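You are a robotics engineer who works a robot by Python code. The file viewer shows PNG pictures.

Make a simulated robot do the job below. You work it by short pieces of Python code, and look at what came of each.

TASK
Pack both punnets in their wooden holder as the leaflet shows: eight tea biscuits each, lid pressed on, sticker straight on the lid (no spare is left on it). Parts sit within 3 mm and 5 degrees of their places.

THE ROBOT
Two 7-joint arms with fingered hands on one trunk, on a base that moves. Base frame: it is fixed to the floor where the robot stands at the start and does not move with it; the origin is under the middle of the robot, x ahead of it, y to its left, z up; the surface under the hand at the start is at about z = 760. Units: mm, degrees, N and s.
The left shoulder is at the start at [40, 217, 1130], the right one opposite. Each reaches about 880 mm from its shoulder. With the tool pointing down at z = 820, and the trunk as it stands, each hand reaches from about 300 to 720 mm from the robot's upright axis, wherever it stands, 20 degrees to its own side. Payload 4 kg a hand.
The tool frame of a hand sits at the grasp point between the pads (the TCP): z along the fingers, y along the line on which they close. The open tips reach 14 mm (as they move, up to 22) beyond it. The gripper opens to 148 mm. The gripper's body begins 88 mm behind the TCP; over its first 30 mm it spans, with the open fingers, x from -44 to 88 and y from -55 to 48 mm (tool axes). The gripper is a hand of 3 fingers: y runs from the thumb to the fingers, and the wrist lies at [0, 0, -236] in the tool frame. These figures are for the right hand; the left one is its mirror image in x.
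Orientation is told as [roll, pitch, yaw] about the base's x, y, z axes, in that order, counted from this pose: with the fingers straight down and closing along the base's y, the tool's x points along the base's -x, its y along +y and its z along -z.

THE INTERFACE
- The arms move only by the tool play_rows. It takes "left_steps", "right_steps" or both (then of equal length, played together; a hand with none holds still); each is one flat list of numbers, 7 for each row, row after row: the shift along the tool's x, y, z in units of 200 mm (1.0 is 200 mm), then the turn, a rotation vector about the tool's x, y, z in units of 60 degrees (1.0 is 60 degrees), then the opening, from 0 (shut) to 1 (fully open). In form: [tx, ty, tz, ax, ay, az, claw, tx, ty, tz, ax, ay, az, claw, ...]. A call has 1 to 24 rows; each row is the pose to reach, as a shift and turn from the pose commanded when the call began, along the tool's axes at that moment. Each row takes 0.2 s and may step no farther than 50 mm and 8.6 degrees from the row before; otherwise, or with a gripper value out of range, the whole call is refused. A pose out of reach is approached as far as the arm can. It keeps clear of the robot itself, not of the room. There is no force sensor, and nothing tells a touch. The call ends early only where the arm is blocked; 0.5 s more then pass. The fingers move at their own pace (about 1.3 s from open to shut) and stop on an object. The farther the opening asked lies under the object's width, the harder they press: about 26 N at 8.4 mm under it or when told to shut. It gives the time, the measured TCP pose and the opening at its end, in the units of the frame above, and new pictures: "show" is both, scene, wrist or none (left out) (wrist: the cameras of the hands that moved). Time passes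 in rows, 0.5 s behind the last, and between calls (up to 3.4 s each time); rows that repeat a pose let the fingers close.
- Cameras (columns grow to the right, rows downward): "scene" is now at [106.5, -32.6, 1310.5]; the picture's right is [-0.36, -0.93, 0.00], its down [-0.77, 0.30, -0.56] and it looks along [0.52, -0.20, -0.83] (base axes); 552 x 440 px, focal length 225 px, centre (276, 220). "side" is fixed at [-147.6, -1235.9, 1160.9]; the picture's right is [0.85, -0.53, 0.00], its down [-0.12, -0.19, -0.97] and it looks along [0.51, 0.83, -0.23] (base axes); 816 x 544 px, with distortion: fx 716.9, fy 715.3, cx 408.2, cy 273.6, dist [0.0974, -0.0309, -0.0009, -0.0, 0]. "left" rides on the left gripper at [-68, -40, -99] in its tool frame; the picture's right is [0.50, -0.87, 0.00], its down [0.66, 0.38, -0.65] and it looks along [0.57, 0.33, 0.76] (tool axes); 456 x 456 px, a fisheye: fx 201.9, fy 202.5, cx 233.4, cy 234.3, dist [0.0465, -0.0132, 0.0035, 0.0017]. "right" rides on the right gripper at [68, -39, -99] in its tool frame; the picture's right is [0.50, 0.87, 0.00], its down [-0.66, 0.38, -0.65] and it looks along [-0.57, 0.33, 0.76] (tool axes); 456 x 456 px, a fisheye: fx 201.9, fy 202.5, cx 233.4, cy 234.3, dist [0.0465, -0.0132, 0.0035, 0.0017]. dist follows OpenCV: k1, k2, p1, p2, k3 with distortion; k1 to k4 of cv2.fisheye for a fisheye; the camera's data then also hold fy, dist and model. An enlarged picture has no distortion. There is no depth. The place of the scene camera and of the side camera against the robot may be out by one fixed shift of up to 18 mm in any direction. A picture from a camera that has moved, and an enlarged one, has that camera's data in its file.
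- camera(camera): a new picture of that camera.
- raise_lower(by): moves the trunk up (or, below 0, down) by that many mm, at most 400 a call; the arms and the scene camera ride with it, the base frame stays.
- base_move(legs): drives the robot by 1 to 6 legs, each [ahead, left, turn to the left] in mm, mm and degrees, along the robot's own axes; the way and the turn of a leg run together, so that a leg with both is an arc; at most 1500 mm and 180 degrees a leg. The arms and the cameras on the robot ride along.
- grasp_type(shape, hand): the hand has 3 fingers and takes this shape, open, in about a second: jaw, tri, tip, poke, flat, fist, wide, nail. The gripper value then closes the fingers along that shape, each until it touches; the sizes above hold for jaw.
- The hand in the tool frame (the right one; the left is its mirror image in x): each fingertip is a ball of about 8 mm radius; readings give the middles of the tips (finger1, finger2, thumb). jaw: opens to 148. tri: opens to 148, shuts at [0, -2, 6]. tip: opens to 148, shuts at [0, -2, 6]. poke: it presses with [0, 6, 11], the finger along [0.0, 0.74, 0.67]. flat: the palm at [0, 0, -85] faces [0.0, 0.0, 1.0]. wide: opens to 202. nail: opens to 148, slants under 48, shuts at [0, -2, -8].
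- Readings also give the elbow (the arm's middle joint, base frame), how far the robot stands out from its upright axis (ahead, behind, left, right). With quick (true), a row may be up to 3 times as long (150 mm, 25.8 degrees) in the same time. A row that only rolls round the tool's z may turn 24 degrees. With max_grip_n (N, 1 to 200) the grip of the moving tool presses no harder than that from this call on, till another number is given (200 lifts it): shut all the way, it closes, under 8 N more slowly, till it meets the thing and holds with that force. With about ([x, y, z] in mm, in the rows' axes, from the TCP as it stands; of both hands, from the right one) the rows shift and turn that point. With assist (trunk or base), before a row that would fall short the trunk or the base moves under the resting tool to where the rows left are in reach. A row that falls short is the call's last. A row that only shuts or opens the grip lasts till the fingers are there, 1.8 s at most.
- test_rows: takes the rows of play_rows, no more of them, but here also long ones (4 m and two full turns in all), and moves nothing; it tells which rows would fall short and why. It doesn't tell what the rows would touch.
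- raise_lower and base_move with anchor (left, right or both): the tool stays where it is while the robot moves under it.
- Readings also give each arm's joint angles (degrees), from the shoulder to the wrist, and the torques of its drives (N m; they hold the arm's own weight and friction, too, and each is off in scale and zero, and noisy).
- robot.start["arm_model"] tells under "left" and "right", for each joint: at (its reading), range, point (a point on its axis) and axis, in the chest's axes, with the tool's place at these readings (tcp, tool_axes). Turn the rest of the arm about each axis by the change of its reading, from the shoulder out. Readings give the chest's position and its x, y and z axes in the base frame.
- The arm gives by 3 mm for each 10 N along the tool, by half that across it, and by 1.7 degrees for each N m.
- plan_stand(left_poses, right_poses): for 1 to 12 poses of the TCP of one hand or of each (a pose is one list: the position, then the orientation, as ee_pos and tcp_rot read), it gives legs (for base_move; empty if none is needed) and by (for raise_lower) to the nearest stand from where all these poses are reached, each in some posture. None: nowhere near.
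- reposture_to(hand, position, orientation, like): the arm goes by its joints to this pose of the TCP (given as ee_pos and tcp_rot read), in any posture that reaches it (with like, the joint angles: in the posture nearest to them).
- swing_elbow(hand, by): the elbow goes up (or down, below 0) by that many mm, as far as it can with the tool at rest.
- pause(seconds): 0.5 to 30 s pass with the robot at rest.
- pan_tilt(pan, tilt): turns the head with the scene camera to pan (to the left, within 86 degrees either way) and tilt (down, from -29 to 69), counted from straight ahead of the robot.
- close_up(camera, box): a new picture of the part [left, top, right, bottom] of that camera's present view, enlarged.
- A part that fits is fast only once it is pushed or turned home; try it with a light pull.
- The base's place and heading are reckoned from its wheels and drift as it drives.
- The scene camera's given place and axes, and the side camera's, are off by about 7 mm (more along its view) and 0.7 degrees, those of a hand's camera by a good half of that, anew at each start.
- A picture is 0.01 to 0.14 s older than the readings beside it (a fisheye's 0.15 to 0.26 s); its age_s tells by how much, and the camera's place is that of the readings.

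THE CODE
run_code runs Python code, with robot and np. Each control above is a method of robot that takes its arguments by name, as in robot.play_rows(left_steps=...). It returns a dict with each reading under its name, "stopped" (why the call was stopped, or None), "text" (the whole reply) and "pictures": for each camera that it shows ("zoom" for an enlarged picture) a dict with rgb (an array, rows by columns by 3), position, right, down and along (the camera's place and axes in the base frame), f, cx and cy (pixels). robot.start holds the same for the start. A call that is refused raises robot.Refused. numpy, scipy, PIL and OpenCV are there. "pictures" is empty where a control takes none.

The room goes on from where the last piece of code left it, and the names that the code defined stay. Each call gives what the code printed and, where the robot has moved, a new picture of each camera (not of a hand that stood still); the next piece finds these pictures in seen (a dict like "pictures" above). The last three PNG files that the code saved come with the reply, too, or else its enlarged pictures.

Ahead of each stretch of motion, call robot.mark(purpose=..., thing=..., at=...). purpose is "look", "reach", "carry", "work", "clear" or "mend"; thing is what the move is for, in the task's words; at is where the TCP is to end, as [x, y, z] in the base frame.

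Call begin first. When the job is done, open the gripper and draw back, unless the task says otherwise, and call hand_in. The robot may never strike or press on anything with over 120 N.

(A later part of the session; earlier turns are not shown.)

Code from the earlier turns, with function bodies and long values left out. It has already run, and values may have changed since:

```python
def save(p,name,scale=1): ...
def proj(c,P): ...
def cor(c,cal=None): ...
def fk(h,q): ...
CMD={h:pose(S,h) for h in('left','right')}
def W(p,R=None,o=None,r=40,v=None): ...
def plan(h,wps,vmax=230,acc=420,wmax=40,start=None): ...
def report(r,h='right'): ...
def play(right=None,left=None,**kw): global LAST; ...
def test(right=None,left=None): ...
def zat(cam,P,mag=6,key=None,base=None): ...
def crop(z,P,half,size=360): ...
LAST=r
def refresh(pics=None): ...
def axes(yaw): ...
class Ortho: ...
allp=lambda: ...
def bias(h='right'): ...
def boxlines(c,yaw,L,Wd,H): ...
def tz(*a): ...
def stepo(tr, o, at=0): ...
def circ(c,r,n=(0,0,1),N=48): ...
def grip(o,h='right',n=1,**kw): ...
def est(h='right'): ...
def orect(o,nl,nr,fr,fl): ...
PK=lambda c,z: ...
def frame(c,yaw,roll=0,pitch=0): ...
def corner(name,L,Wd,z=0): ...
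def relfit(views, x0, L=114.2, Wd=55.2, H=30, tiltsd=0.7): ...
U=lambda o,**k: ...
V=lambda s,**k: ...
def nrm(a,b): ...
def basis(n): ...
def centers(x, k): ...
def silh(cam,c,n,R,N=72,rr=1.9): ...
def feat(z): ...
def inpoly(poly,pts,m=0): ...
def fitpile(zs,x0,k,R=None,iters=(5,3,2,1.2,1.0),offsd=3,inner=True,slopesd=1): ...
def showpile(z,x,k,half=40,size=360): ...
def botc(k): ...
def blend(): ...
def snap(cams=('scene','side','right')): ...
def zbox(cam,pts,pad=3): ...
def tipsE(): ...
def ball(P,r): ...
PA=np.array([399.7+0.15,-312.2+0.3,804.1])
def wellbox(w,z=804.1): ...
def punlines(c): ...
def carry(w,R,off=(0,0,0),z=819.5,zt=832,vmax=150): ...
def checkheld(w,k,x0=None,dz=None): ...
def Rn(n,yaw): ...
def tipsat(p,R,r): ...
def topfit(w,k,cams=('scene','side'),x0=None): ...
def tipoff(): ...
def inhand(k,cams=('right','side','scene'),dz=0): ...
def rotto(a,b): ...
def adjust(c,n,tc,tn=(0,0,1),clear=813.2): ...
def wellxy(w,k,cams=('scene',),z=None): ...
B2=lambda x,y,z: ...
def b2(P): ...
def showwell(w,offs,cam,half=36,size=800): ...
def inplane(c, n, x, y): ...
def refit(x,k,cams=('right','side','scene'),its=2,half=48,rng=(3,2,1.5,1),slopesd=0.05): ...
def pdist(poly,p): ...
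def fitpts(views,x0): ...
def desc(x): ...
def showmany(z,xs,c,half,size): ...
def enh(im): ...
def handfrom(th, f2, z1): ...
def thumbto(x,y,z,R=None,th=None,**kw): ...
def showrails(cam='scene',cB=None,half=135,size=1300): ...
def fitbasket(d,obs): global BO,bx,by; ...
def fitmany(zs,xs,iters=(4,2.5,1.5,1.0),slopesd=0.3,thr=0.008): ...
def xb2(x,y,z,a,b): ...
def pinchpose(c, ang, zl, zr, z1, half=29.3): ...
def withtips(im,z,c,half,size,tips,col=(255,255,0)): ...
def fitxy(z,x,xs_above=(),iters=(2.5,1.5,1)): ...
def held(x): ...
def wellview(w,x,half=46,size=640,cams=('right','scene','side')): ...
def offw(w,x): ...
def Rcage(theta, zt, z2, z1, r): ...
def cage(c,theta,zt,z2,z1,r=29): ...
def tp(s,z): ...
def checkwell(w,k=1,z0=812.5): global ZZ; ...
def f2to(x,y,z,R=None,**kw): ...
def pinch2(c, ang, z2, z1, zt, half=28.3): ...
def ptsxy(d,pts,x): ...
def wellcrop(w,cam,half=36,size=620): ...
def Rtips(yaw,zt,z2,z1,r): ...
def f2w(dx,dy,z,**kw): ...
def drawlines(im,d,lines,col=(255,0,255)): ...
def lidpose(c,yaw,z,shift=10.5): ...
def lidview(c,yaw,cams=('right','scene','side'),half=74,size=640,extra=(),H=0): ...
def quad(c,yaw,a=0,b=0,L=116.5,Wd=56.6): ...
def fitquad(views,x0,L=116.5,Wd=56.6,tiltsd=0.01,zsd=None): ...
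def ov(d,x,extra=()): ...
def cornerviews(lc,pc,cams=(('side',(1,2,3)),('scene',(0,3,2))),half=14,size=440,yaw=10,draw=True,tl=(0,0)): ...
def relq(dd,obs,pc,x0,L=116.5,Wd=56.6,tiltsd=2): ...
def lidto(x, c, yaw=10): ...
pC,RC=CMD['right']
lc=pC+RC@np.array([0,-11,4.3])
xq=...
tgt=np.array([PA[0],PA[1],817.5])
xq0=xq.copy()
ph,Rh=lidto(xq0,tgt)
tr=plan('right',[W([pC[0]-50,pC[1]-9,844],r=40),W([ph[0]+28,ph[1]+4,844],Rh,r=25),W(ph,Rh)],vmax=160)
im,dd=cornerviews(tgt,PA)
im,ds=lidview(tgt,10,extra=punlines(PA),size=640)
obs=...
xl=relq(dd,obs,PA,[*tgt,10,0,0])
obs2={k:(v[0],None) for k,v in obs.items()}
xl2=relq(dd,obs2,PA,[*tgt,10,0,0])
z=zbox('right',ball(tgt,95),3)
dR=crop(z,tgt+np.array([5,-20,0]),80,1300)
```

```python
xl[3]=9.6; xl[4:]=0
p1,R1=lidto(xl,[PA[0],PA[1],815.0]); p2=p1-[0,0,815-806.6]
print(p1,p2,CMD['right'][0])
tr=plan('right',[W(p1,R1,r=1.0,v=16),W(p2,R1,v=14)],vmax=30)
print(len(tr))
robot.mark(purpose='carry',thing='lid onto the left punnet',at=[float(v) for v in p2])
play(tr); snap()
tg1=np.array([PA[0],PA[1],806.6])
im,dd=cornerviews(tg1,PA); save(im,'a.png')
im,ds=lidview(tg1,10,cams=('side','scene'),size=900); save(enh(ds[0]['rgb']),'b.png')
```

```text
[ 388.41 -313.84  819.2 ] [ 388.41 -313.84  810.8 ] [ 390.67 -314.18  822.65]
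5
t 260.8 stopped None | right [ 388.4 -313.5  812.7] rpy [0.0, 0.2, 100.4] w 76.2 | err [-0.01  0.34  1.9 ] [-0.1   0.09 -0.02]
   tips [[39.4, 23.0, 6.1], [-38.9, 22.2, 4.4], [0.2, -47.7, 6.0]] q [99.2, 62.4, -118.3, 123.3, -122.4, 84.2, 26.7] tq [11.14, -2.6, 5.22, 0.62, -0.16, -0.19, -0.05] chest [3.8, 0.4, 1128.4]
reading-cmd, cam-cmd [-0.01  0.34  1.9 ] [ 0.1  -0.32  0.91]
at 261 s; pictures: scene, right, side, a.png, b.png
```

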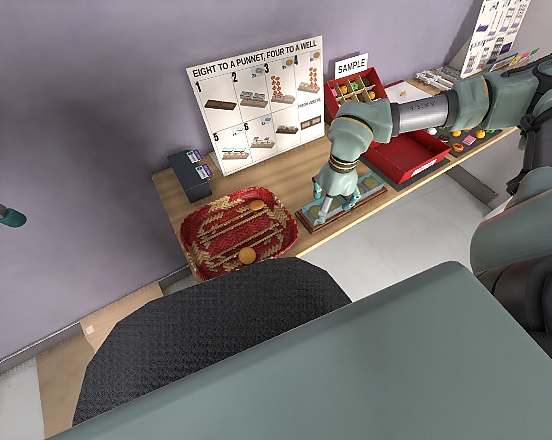

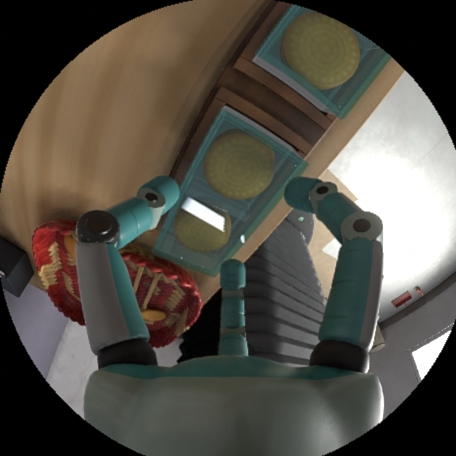

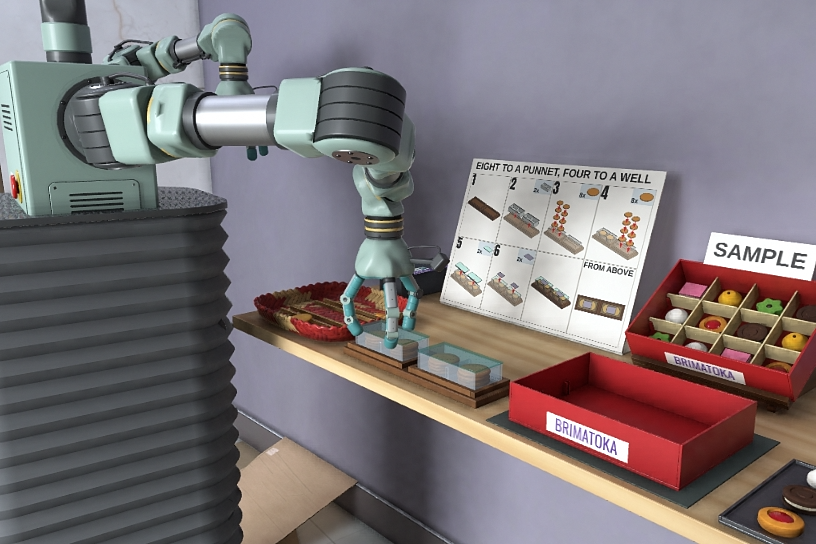

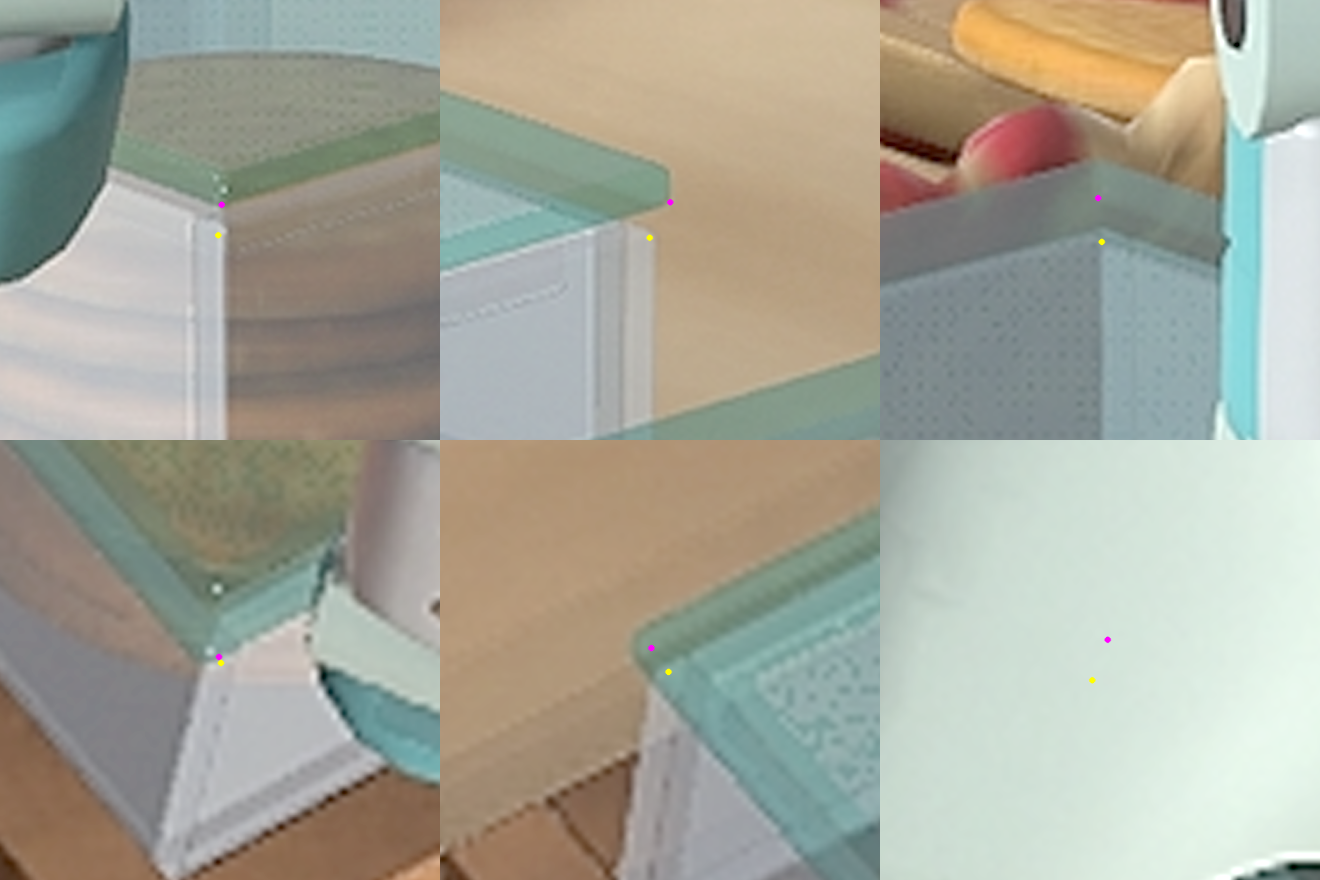

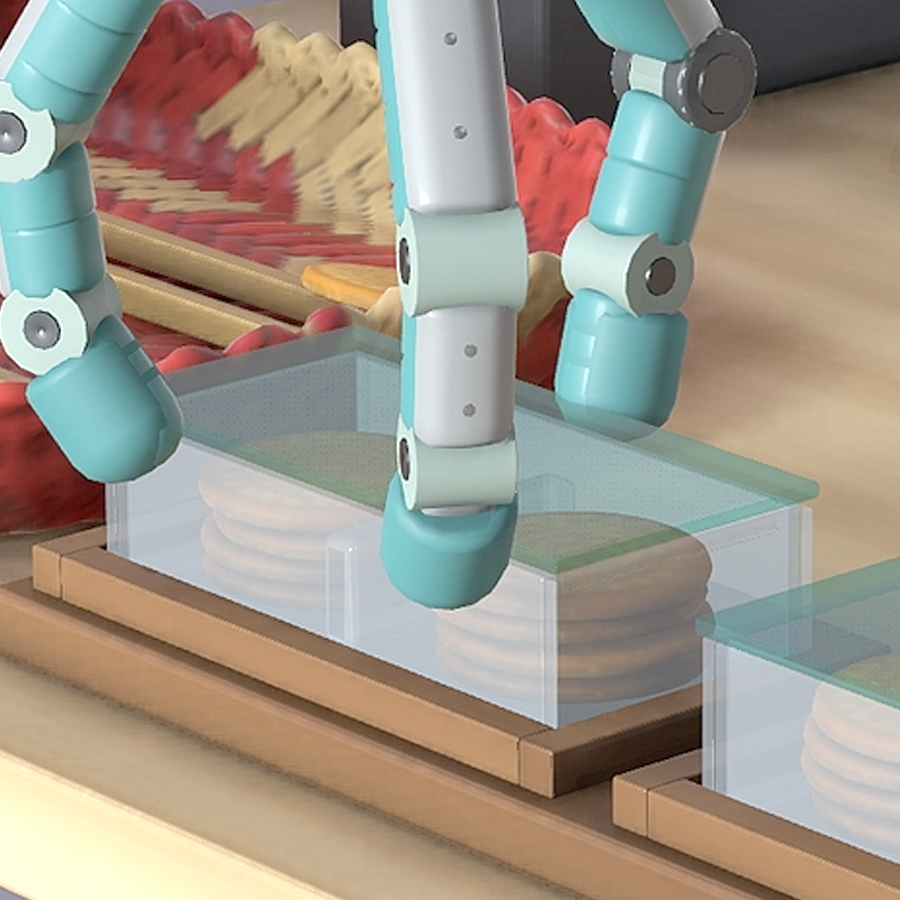

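```python
p,R=CMD['right']; pSeat=p.copy()
tr=[(p-[0,0,d],R,67.) for d in (0.5,1.8,3.3,4.6,5,5)]
robot.mark(purpose='work',thing='press the lid home on the left punnet',at=[float(v) for v in tr[-1][0]])
play(tr,max_grip_n=20); snap()
im,dd=cornerviews(tg1,PA); save(im,'a.png')
im,ds=lidview(tg1,10,cams=('side','scene'),size=900); save(enh(ds[0]['rgb']),'b.png')
```

```text
t 262.9 stopped None | right [ 387.8 -315.   806.5] rpy [-0.2, 0.3, 100.3] w 70.3 | err [-0.61 -1.16  0.7 ] [-0.16 -0.12 -0.11]
   tips [[31.7, 20.1, 5.7], [-31.6, 21.1, 4.8], [0.2, -47.7, 6.0]] q [98.4, 62.4, -118.3, 123.2, -122.9, 83.6, 27.1] tq [10.3, -2.47, 4.3, 0.48, -0.03, -0.02, -0.14] chest [3.3, 0.7, 1128.4]
reading-cmd, cam-cmd [-0.61 -1.16  0.7 ] [ 0.39 -1.53  2.12]
at 263 s; pictures: scene, right, side, a.png, b.png
```

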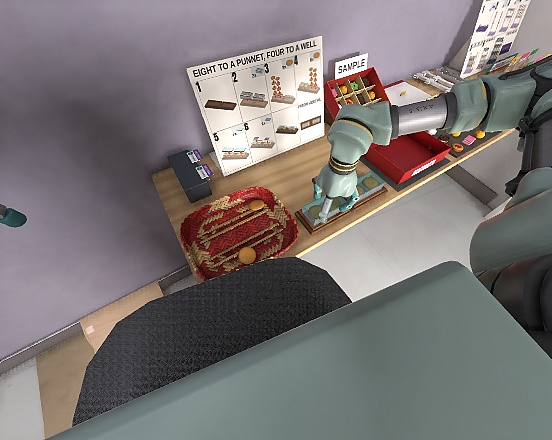

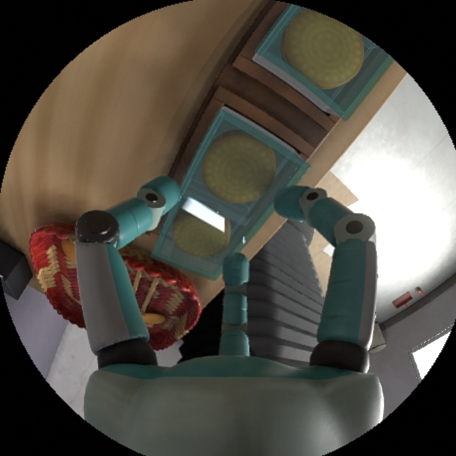

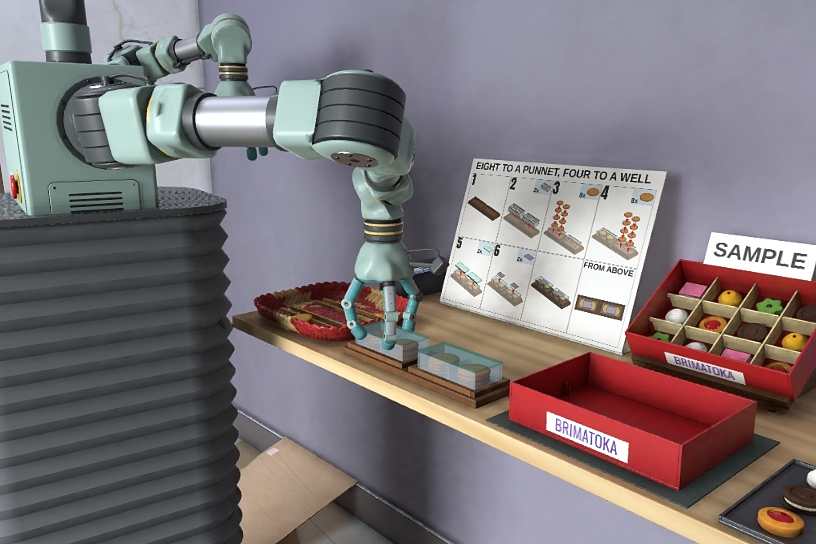

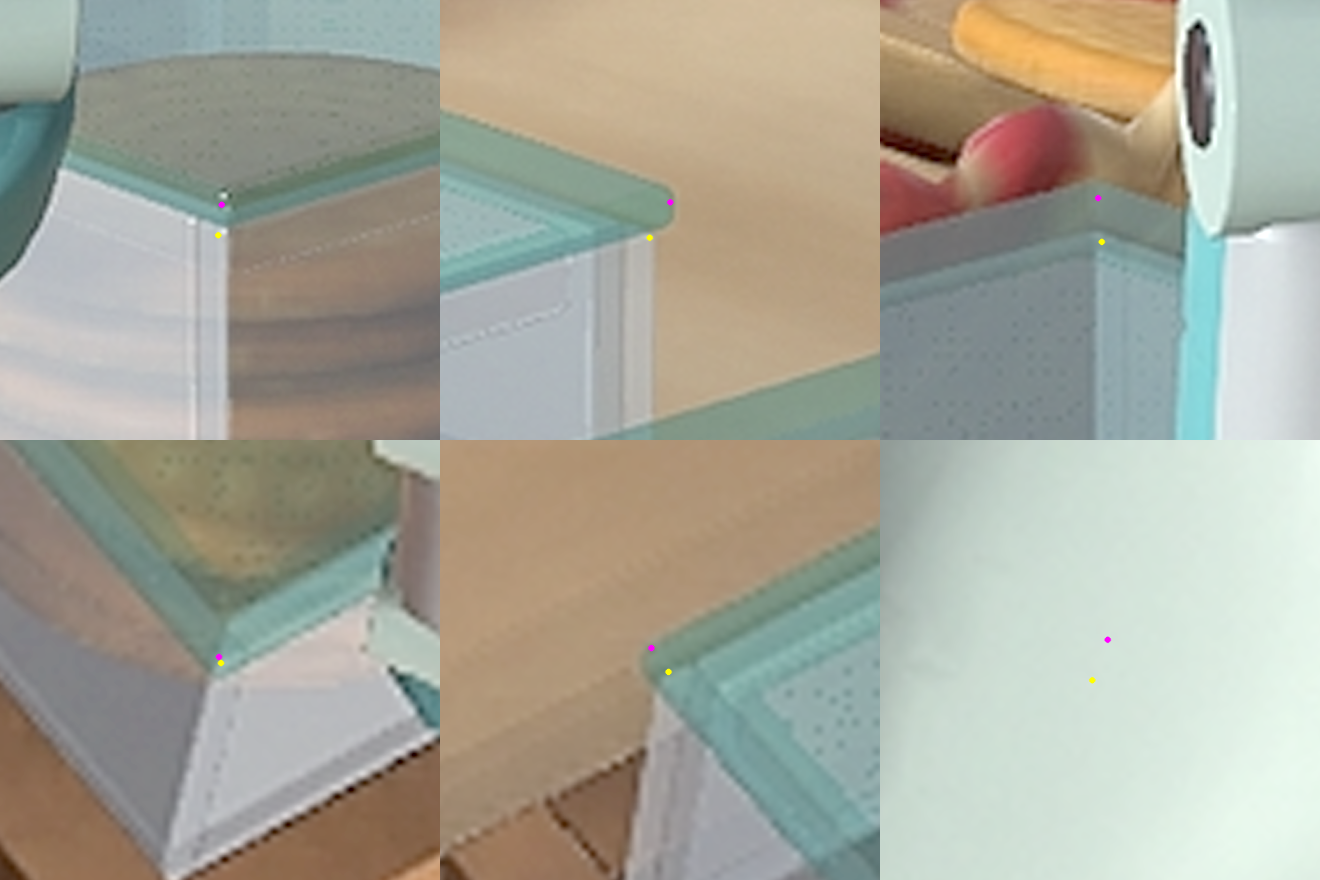

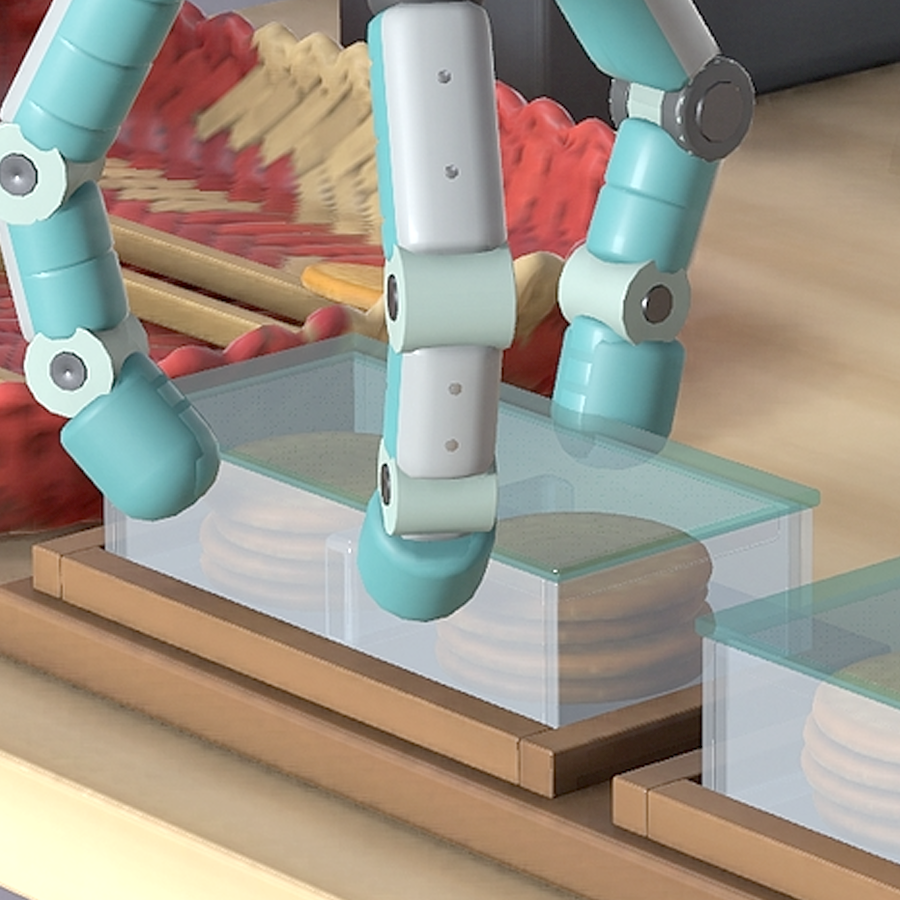

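```python
p,R=CMD['right']; pg=p+[0,0,5.8]
robot.mark(purpose='work',thing='light pull on the lid of the left punnet',at=[float(v) for v in pg+[0,0,2.4]])
play([(p+[0,0,1.2],R,82.),(p+[0,0,1.2],R,82.),(pg,R,82.),(pg,R,72.),(pg,R,72.)],max_grip_n=5)
im0,dd0=cornerviews(tg1,PA)
play([(pg+[0,0,1.2],R,72.),(pg+[0,0,2.4],R,72.)]); snap()
im,dd=cornerviews(tg1,PA); save(im0,'a.png'); save(im,'b.png')
im,ds=lidview(tg1,10,cams=('side','scene'),size=900); save(enh(ds[0]['rgb']),'c.png')
```

```text
t 265.0 stopped None | right [ 387.8 -313.5  811.5] rpy [0.1, 0.2, 100.3] w 73.4 | err [-0.61  0.34 -0.1 ] [-0.12  0.19 -0.12]
   tips [[33.5, 22.2, 5.3], [-34.7, 21.3, 5.4], [-0.5, -49.0, 4.6]] q [98.9, 62.4, -118.1, 123.5, -122.5, 84.3, 26.8] tq [12.35, -2.13, 5.71, 0.86, -0.19, -0.15, -0.11] chest [3.8, 0.4, 1128.3]
t 266.1 stopped None | right [ 387.4 -313.   813.8] rpy [0.1, 0.2, 100.3] w 72.7 | err [-1.01  0.84 -0.2 ] [-0.12  0.19 -0.12]
   tips [[34.6, 20.7, 5.1], [-32.6, 21.1, 5.2], [-0.5, -49.0, 4.6]] q [99.2, 62.4, -118.0, 123.5, -122.3, 84.7, 26.7] tq [13.09, -2.13, 6.08, 1.05, -0.25, -0.22, -0.08] chest [3.8, 0.3, 1128.3]
reading-cmd, cam-cmd [-1.01  0.84 -0.2 ] [-0.92  0.14 -1.09]
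at 266 s; pictures: scene, right, side, a.png, b.png, c.png
```

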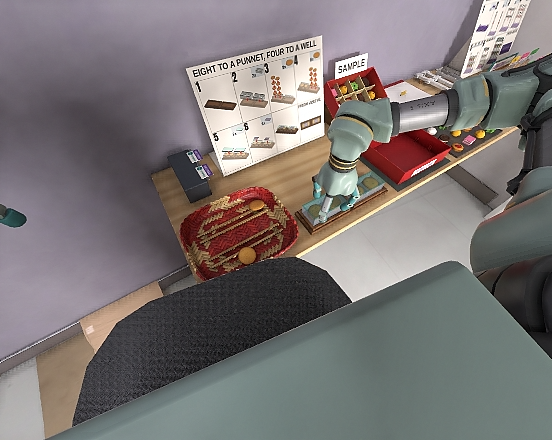

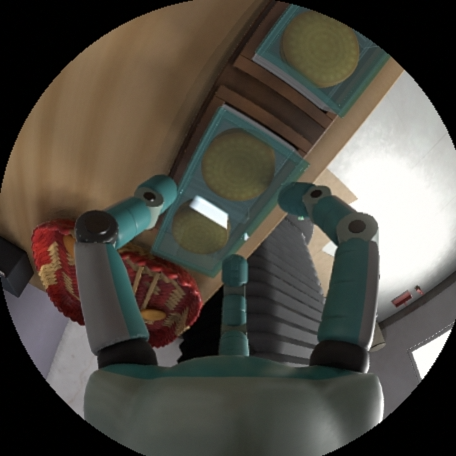

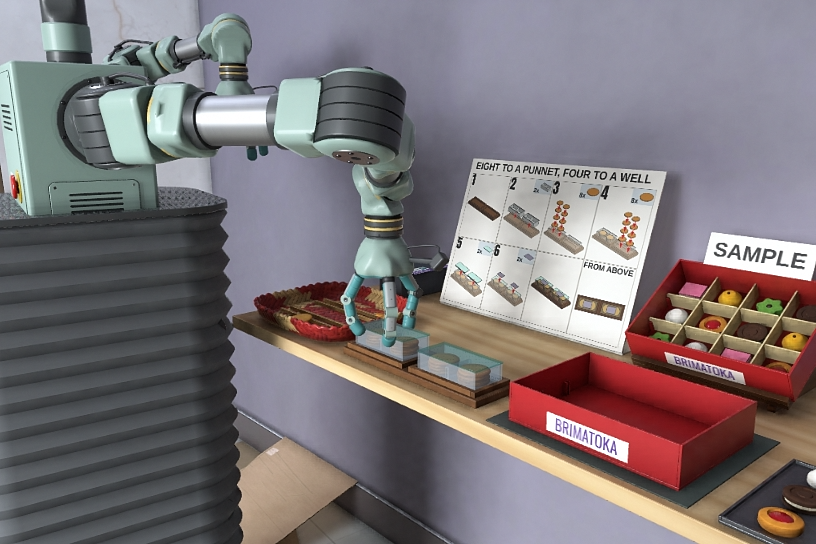

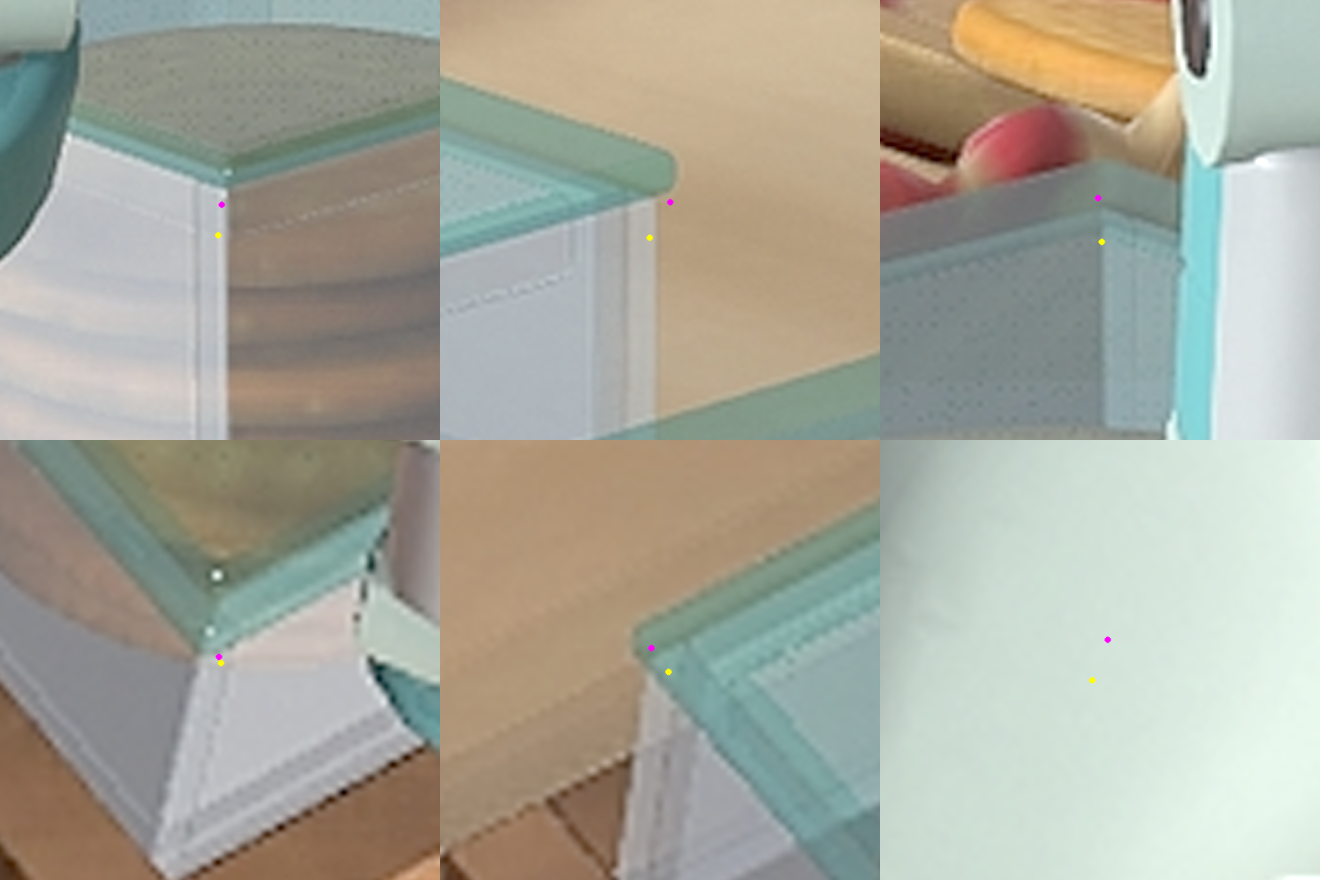

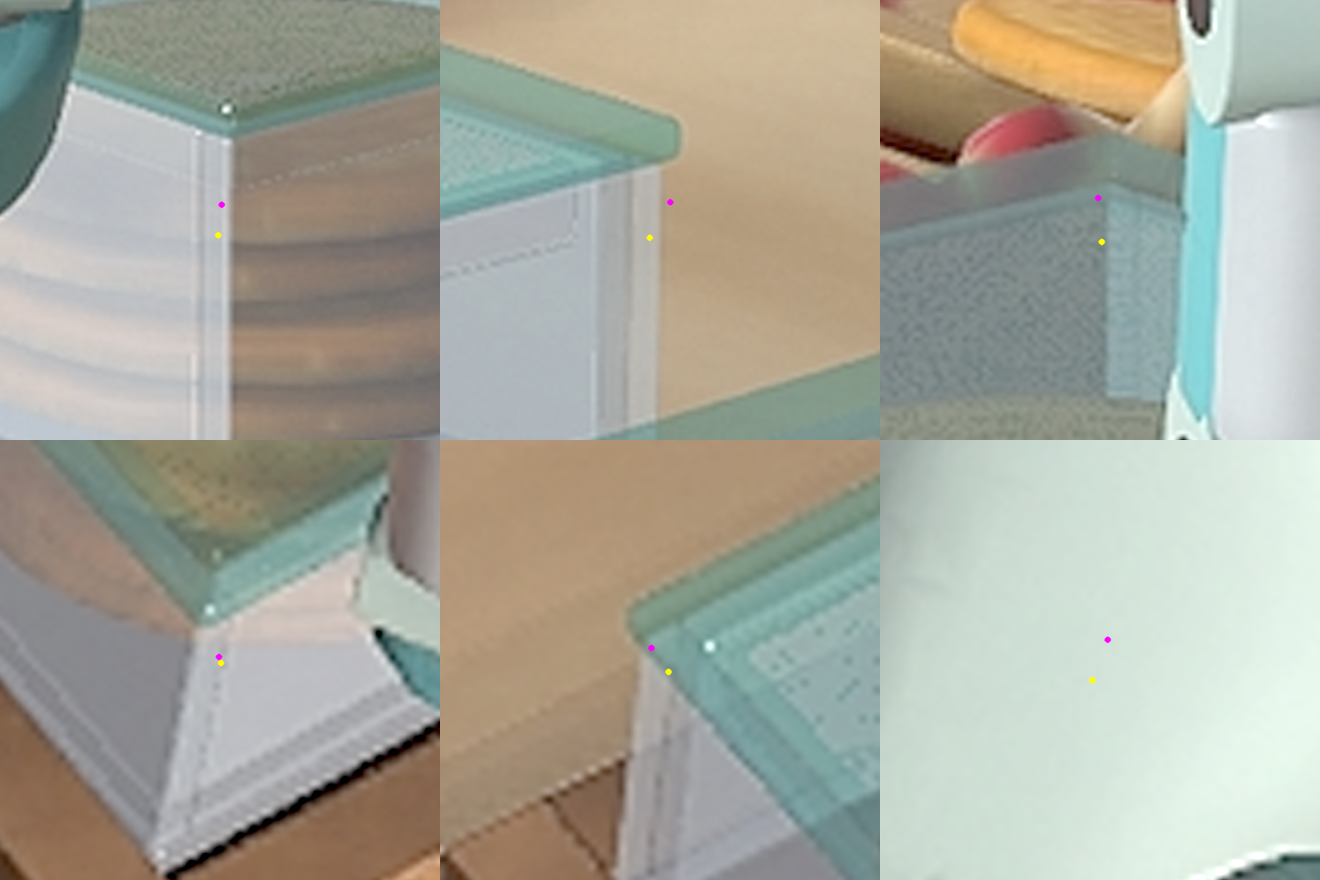

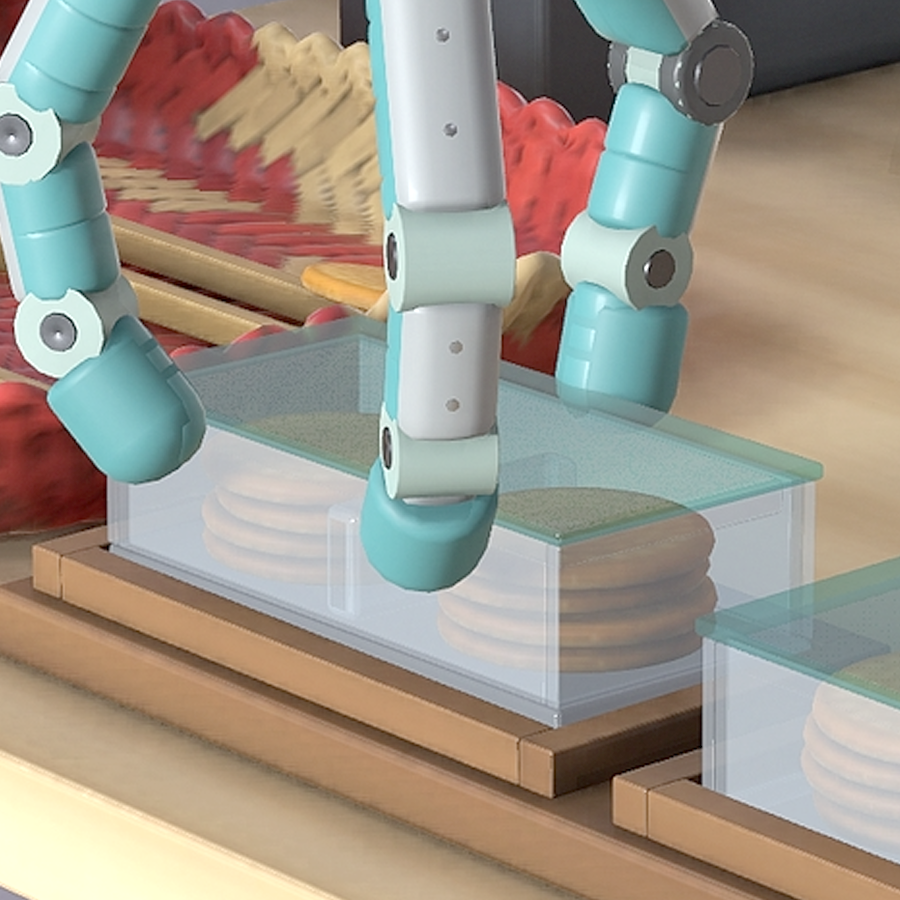

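```python
p,R=CMD['right']
robot.mark(purpose='clear',thing='left punnet with its lid',at=[float(v) for v in p-[0,0,5.6]])
play([(p-[0,0,d],R,72.) for d in (1.5,3.2,4.7,5.6)])
grip(100.,max_grip_n=12); snap()
im,dd=cornerviews(tg1,PA); save(im,'a.png')
im,ds=lidview(tg1,10,cams=('side','scene'),size=800); save(np.hstack([enh(d['rgb']) for d in ds]),'b.png')
S1=np.array([635.4,-27.4,822.6]); ex,ey=axes(10.4); Sm=S1+40*ex
ims=[]
for cam in('scene','side'):
    z=zbox(cam,ball(Sm,110),3); d=crop(z,Sm,95,900); ims.append(drawlines(enh(d['rgb']),d,[boxlines(S1+k*80*ex,100.4,54,35.7,0)[0] for k in(0,1)]))
save(np.hstack(ims),'c.png')
```

```text
t 267.1 stopped None | right [ 387.7 -315.2  808.5] rpy [0.1, 0.2, 100.3] w 73.1 | err [-0.71 -1.36  0.1 ] [-0.12  0.19 -0.12]
   tips [[33.3, 21.2, 6.2], [-33.2, 20.5, 6.0], [-0.5, -49.0, 4.6]] q [98.5, 62.3, -118.0, 123.3, -122.7, 84.1, 26.9] tq [11.79, -2.91, 5.98, 0.23, -0.54, -0.62, -0.09] chest [3.4, 0.4, 1128.4]
t 268.6 stopped None | right [ 388.5 -313.   808.3] rpy [0.1, 0.2, 100.5] w 101.5 | err [ 0.09  0.84 -0.1 ] [-0.12  0.19  0.08]
   tips [[49.3, 29.5, 5.5], [-49.9, 29.6, 6.2], [-0.3, -57.4, 6.1]] q [98.4, 62.2, -118.0, 123.2, -122.8, 83.9, 26.9] tq [12.25, -1.35, 5.45, 1.08, -0.12, -0.03, -0.11] chest [3.8, 0.4, 1128.3]
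reading-cmd, cam-cmd [ 0.09  0.84 -0.1 ] [1.22 1.88 0.46]
at 269 s; pictures: scene, right, side, a.png, b.png, c.png
```

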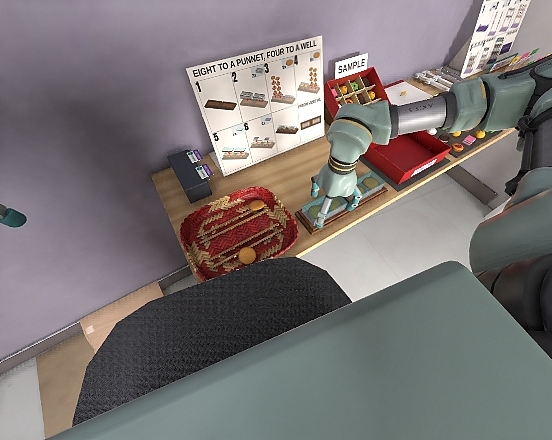

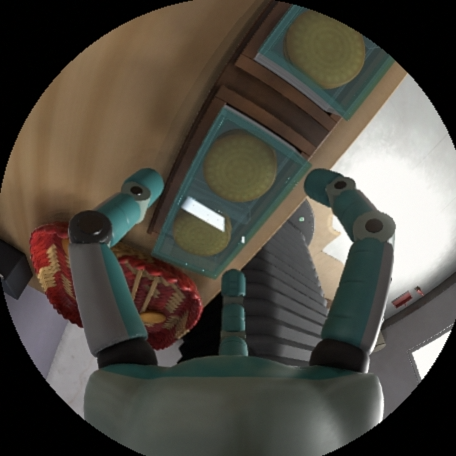

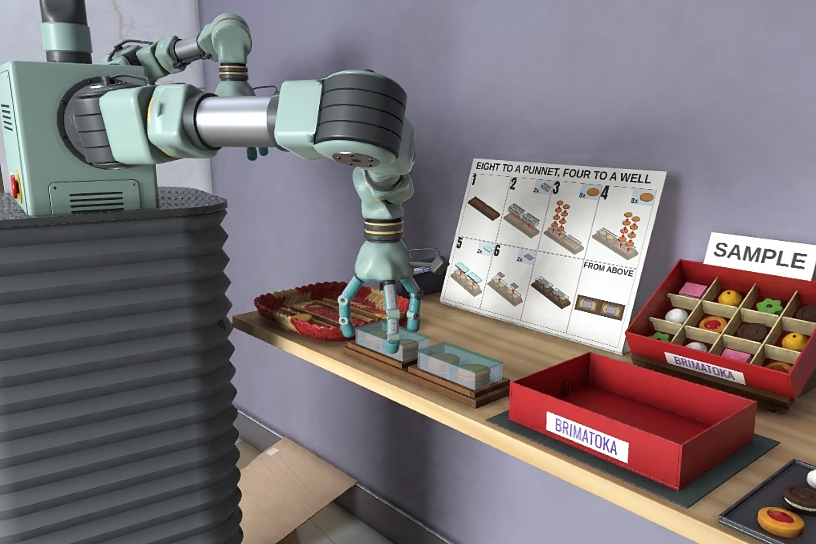

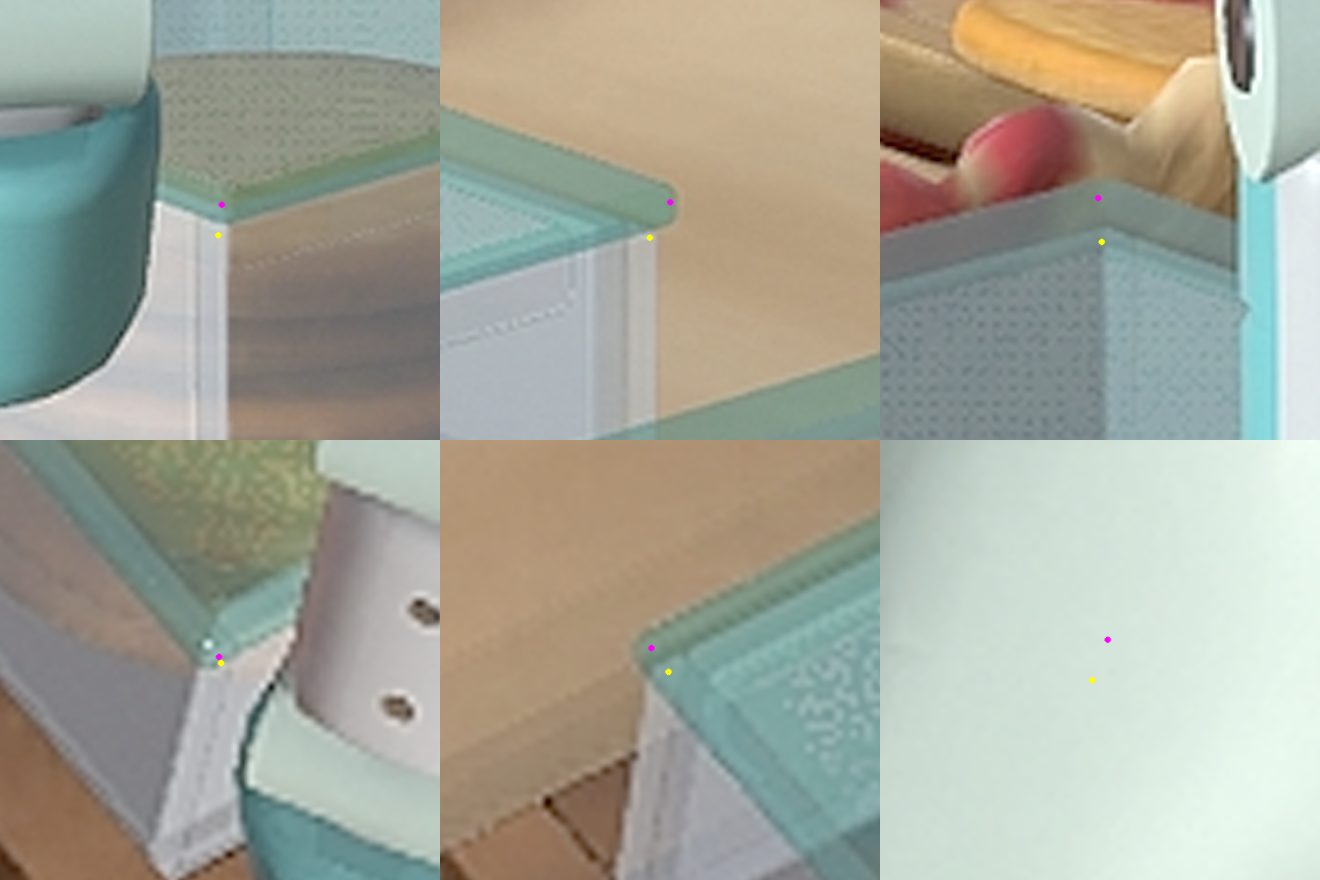

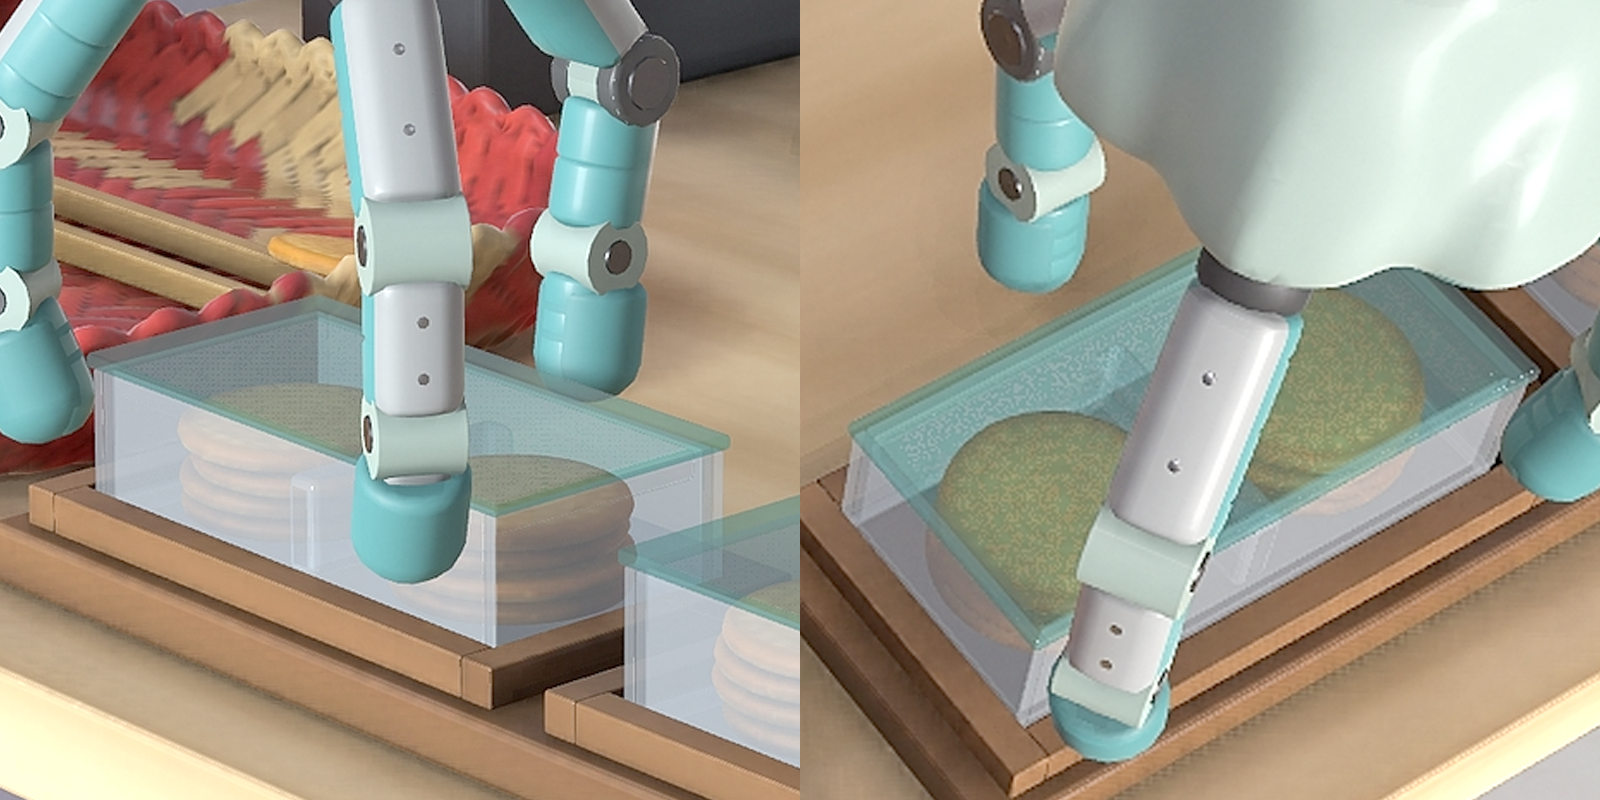

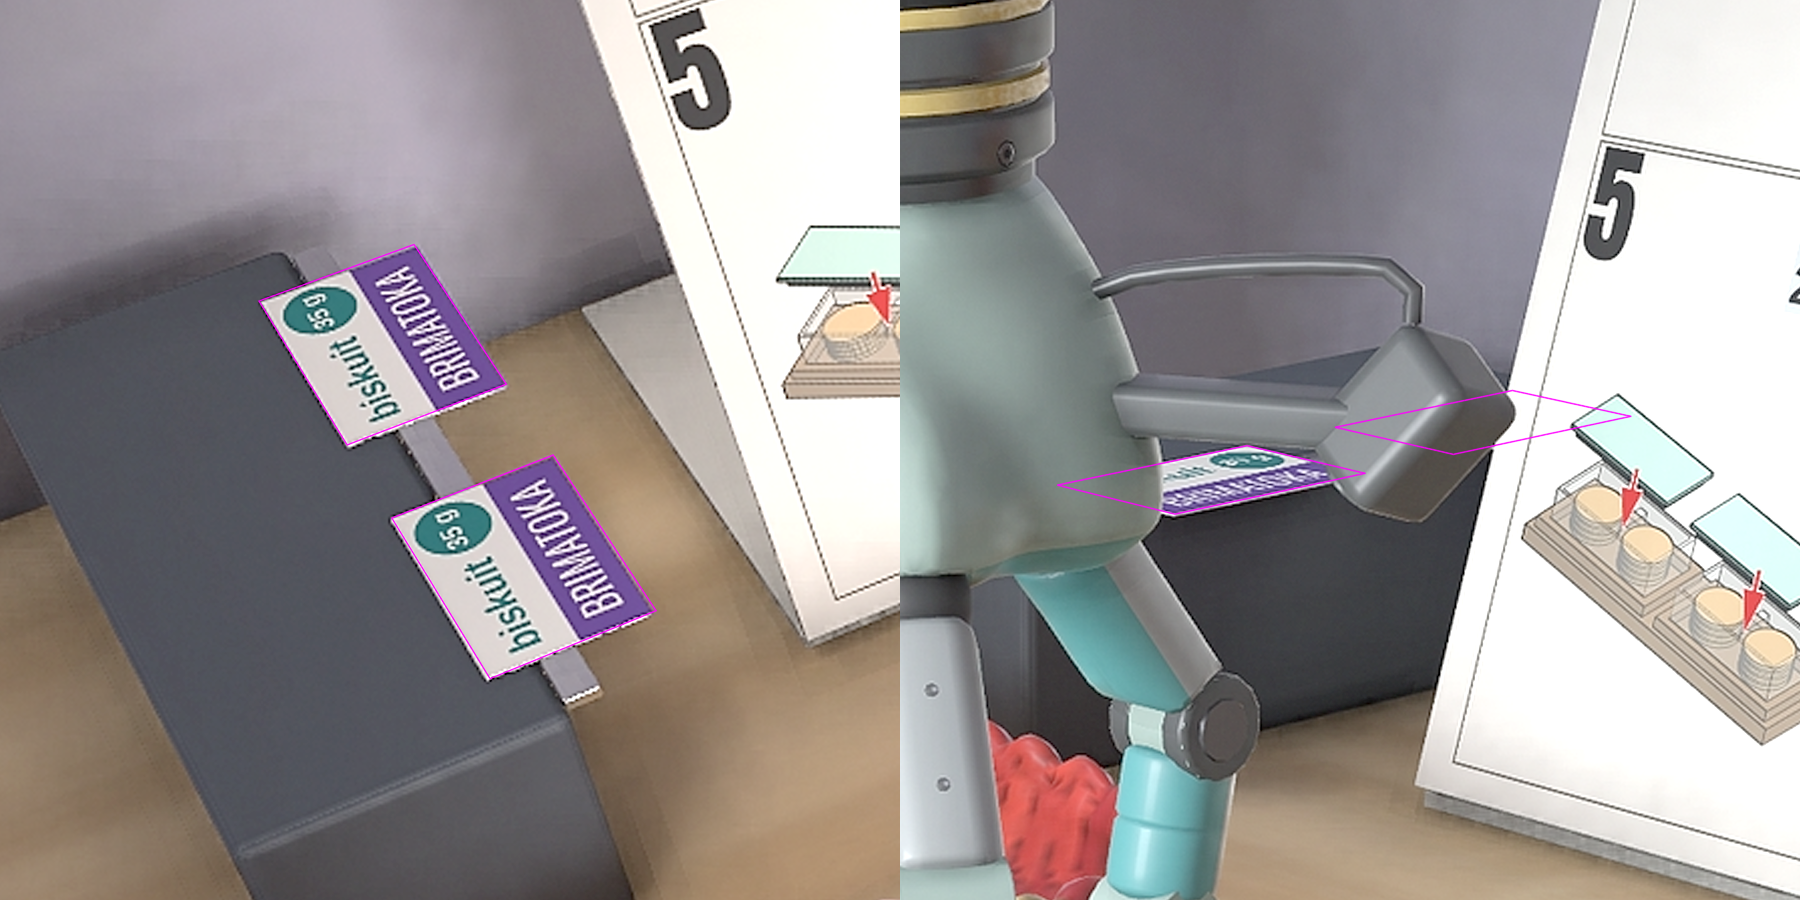

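```python
print(LAST['text'])
print({k:v for k,v in LAST.items() if k not in('pictures','text')}.keys())
print(robot.start['arm_model']['right'])
z=robot.close_up(camera='side',box=[0,130,420,544])['pictures']['zoom']; zs1=dict(z,cam='side'); save(z,'a.png')
z=robot.close_up(camera='scene',box=[130,20,350,230])['pictures']['zoom']; zs2=dict(z,cam='scene'); save(z,'b.png')
print(zs1['rgb'].shape,zs2['rgb'].shape)
```

```text
t: 268.6
left_ee_pos: [377.8, 303.3, 1054.3]
left_tcp_rot: [0.0, 0.1, 0.0]
left_width: 147.7
left_shape: jaw
left_fingertips: [[-70.7, 41.8, 5.6], [70.7, 41.3, 5.5], [-0.5, -81.7, 5.5]]
left_joint angles: [120.6, 61.4, -95.7, 119.9, -111.1, 125.9, -74.4]
left_joint torques: [11.2, -3.09, 7.07, -2.65, -0.12, 0.06, -0.05]
left_elbow: [213.5, 522.3, 1223.4]
right_ee_pos: [388.5, -313.0, 808.3]
right_tcp_rot: [0.1, 0.2, 100.5]
right_width: 101.5
right_shape: jaw
right_fingertips: [[49.3, 29.5, 5.5], [-49.9, 29.6, 6.2], [-0.3, -57.4, 6.1]]
right_joint angles: [98.4, 62.2, -118.0, 123.2, -122.8, 83.9, 26.9]
right_joint torques: [12.25, -1.35, 5.45, 1.08, -0.12, -0.03, -0.11]
right_elbow: [233.6, -527.9, 1138.2]
right joints allow a turn about the tool's z of: [180.0, -200.0]
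trunk travel left (down, up): [-293.0, 213.0]
robot x, y, heading: [2.5, -3.6, 0.1]
stands out: [473.0, 276.0, 592.0, 602.0]
chest position: [3.8, 0.4, 1128.3]
chest axes: [[1.0, 0.0001, -0.004], [-0.0001, 1.0, -0.0003], [0.004, 0.0003, 1.0]]
head pan, tilt: [-21.0, 55.5]
dict_keys(['stopped', 't', 'left_ee_pos', 'left_tcp_rot', 'left_width', 'left_shape', 'left_fingertips', 'left_joint angles', 'left_joint torques', 'left_elbow', 'right_ee_pos', 'right_tcp_rot', 'right_width', 'right_shape', 'right_fingertips', 'right_joint angles', 'right_joint torques', 'right_elbow', "right joints allow a turn about the tool's z of", 'trunk travel left (down, up)', 'robot x, y, heading', 'stands out', 'chest position', 'chest axes', 'head pan, tilt'])
{'at': [-9.44, 120.83, 14.33, 106.98, -91.43, 101.32, 80.63], 'range': [[-66.0, 170.0], [-23.0, 147.0], [-147.0, 147.0], [2.0, 144.0], [-164.0, 164.0], [-164.0, 164.0], [-172.0, 172.0]], 'point': [[35.0, -145.0, -2.9], [35.0, -215.1, -2.8], [43.9, -309.1, 52.7], [94.6, -524.6, 184.0], [187.8, -515.1, 190.6], [362.2, -444.9, 172.6], [362.6, -444.9, 117.6]], 'axis': [[0.0, -1.0, 0.0013], [-0.9872, 0.0002, 0.1596], [0.0818, -0.858, 0.5071], [-0.1116, 0.4977, 0.8601], [0.9233, 0.372, -0.0955], [0.1461, 0.8535, -0.5001], [0.0087, -0.0014, -1.0]], 'slides': [False, False, False, False, False, False, False], 'tcp': [364.2, -445.2, -63.1], 'tool_axes': [[-1.0, 0.0008, -0.0087], [0.0008, 1.0, -0.0014], [0.0087, -0.0014, -1.0]]}
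(542, 816, 3) (440, 552, 3)
at 269 s; pictures: a.png, b.png
```

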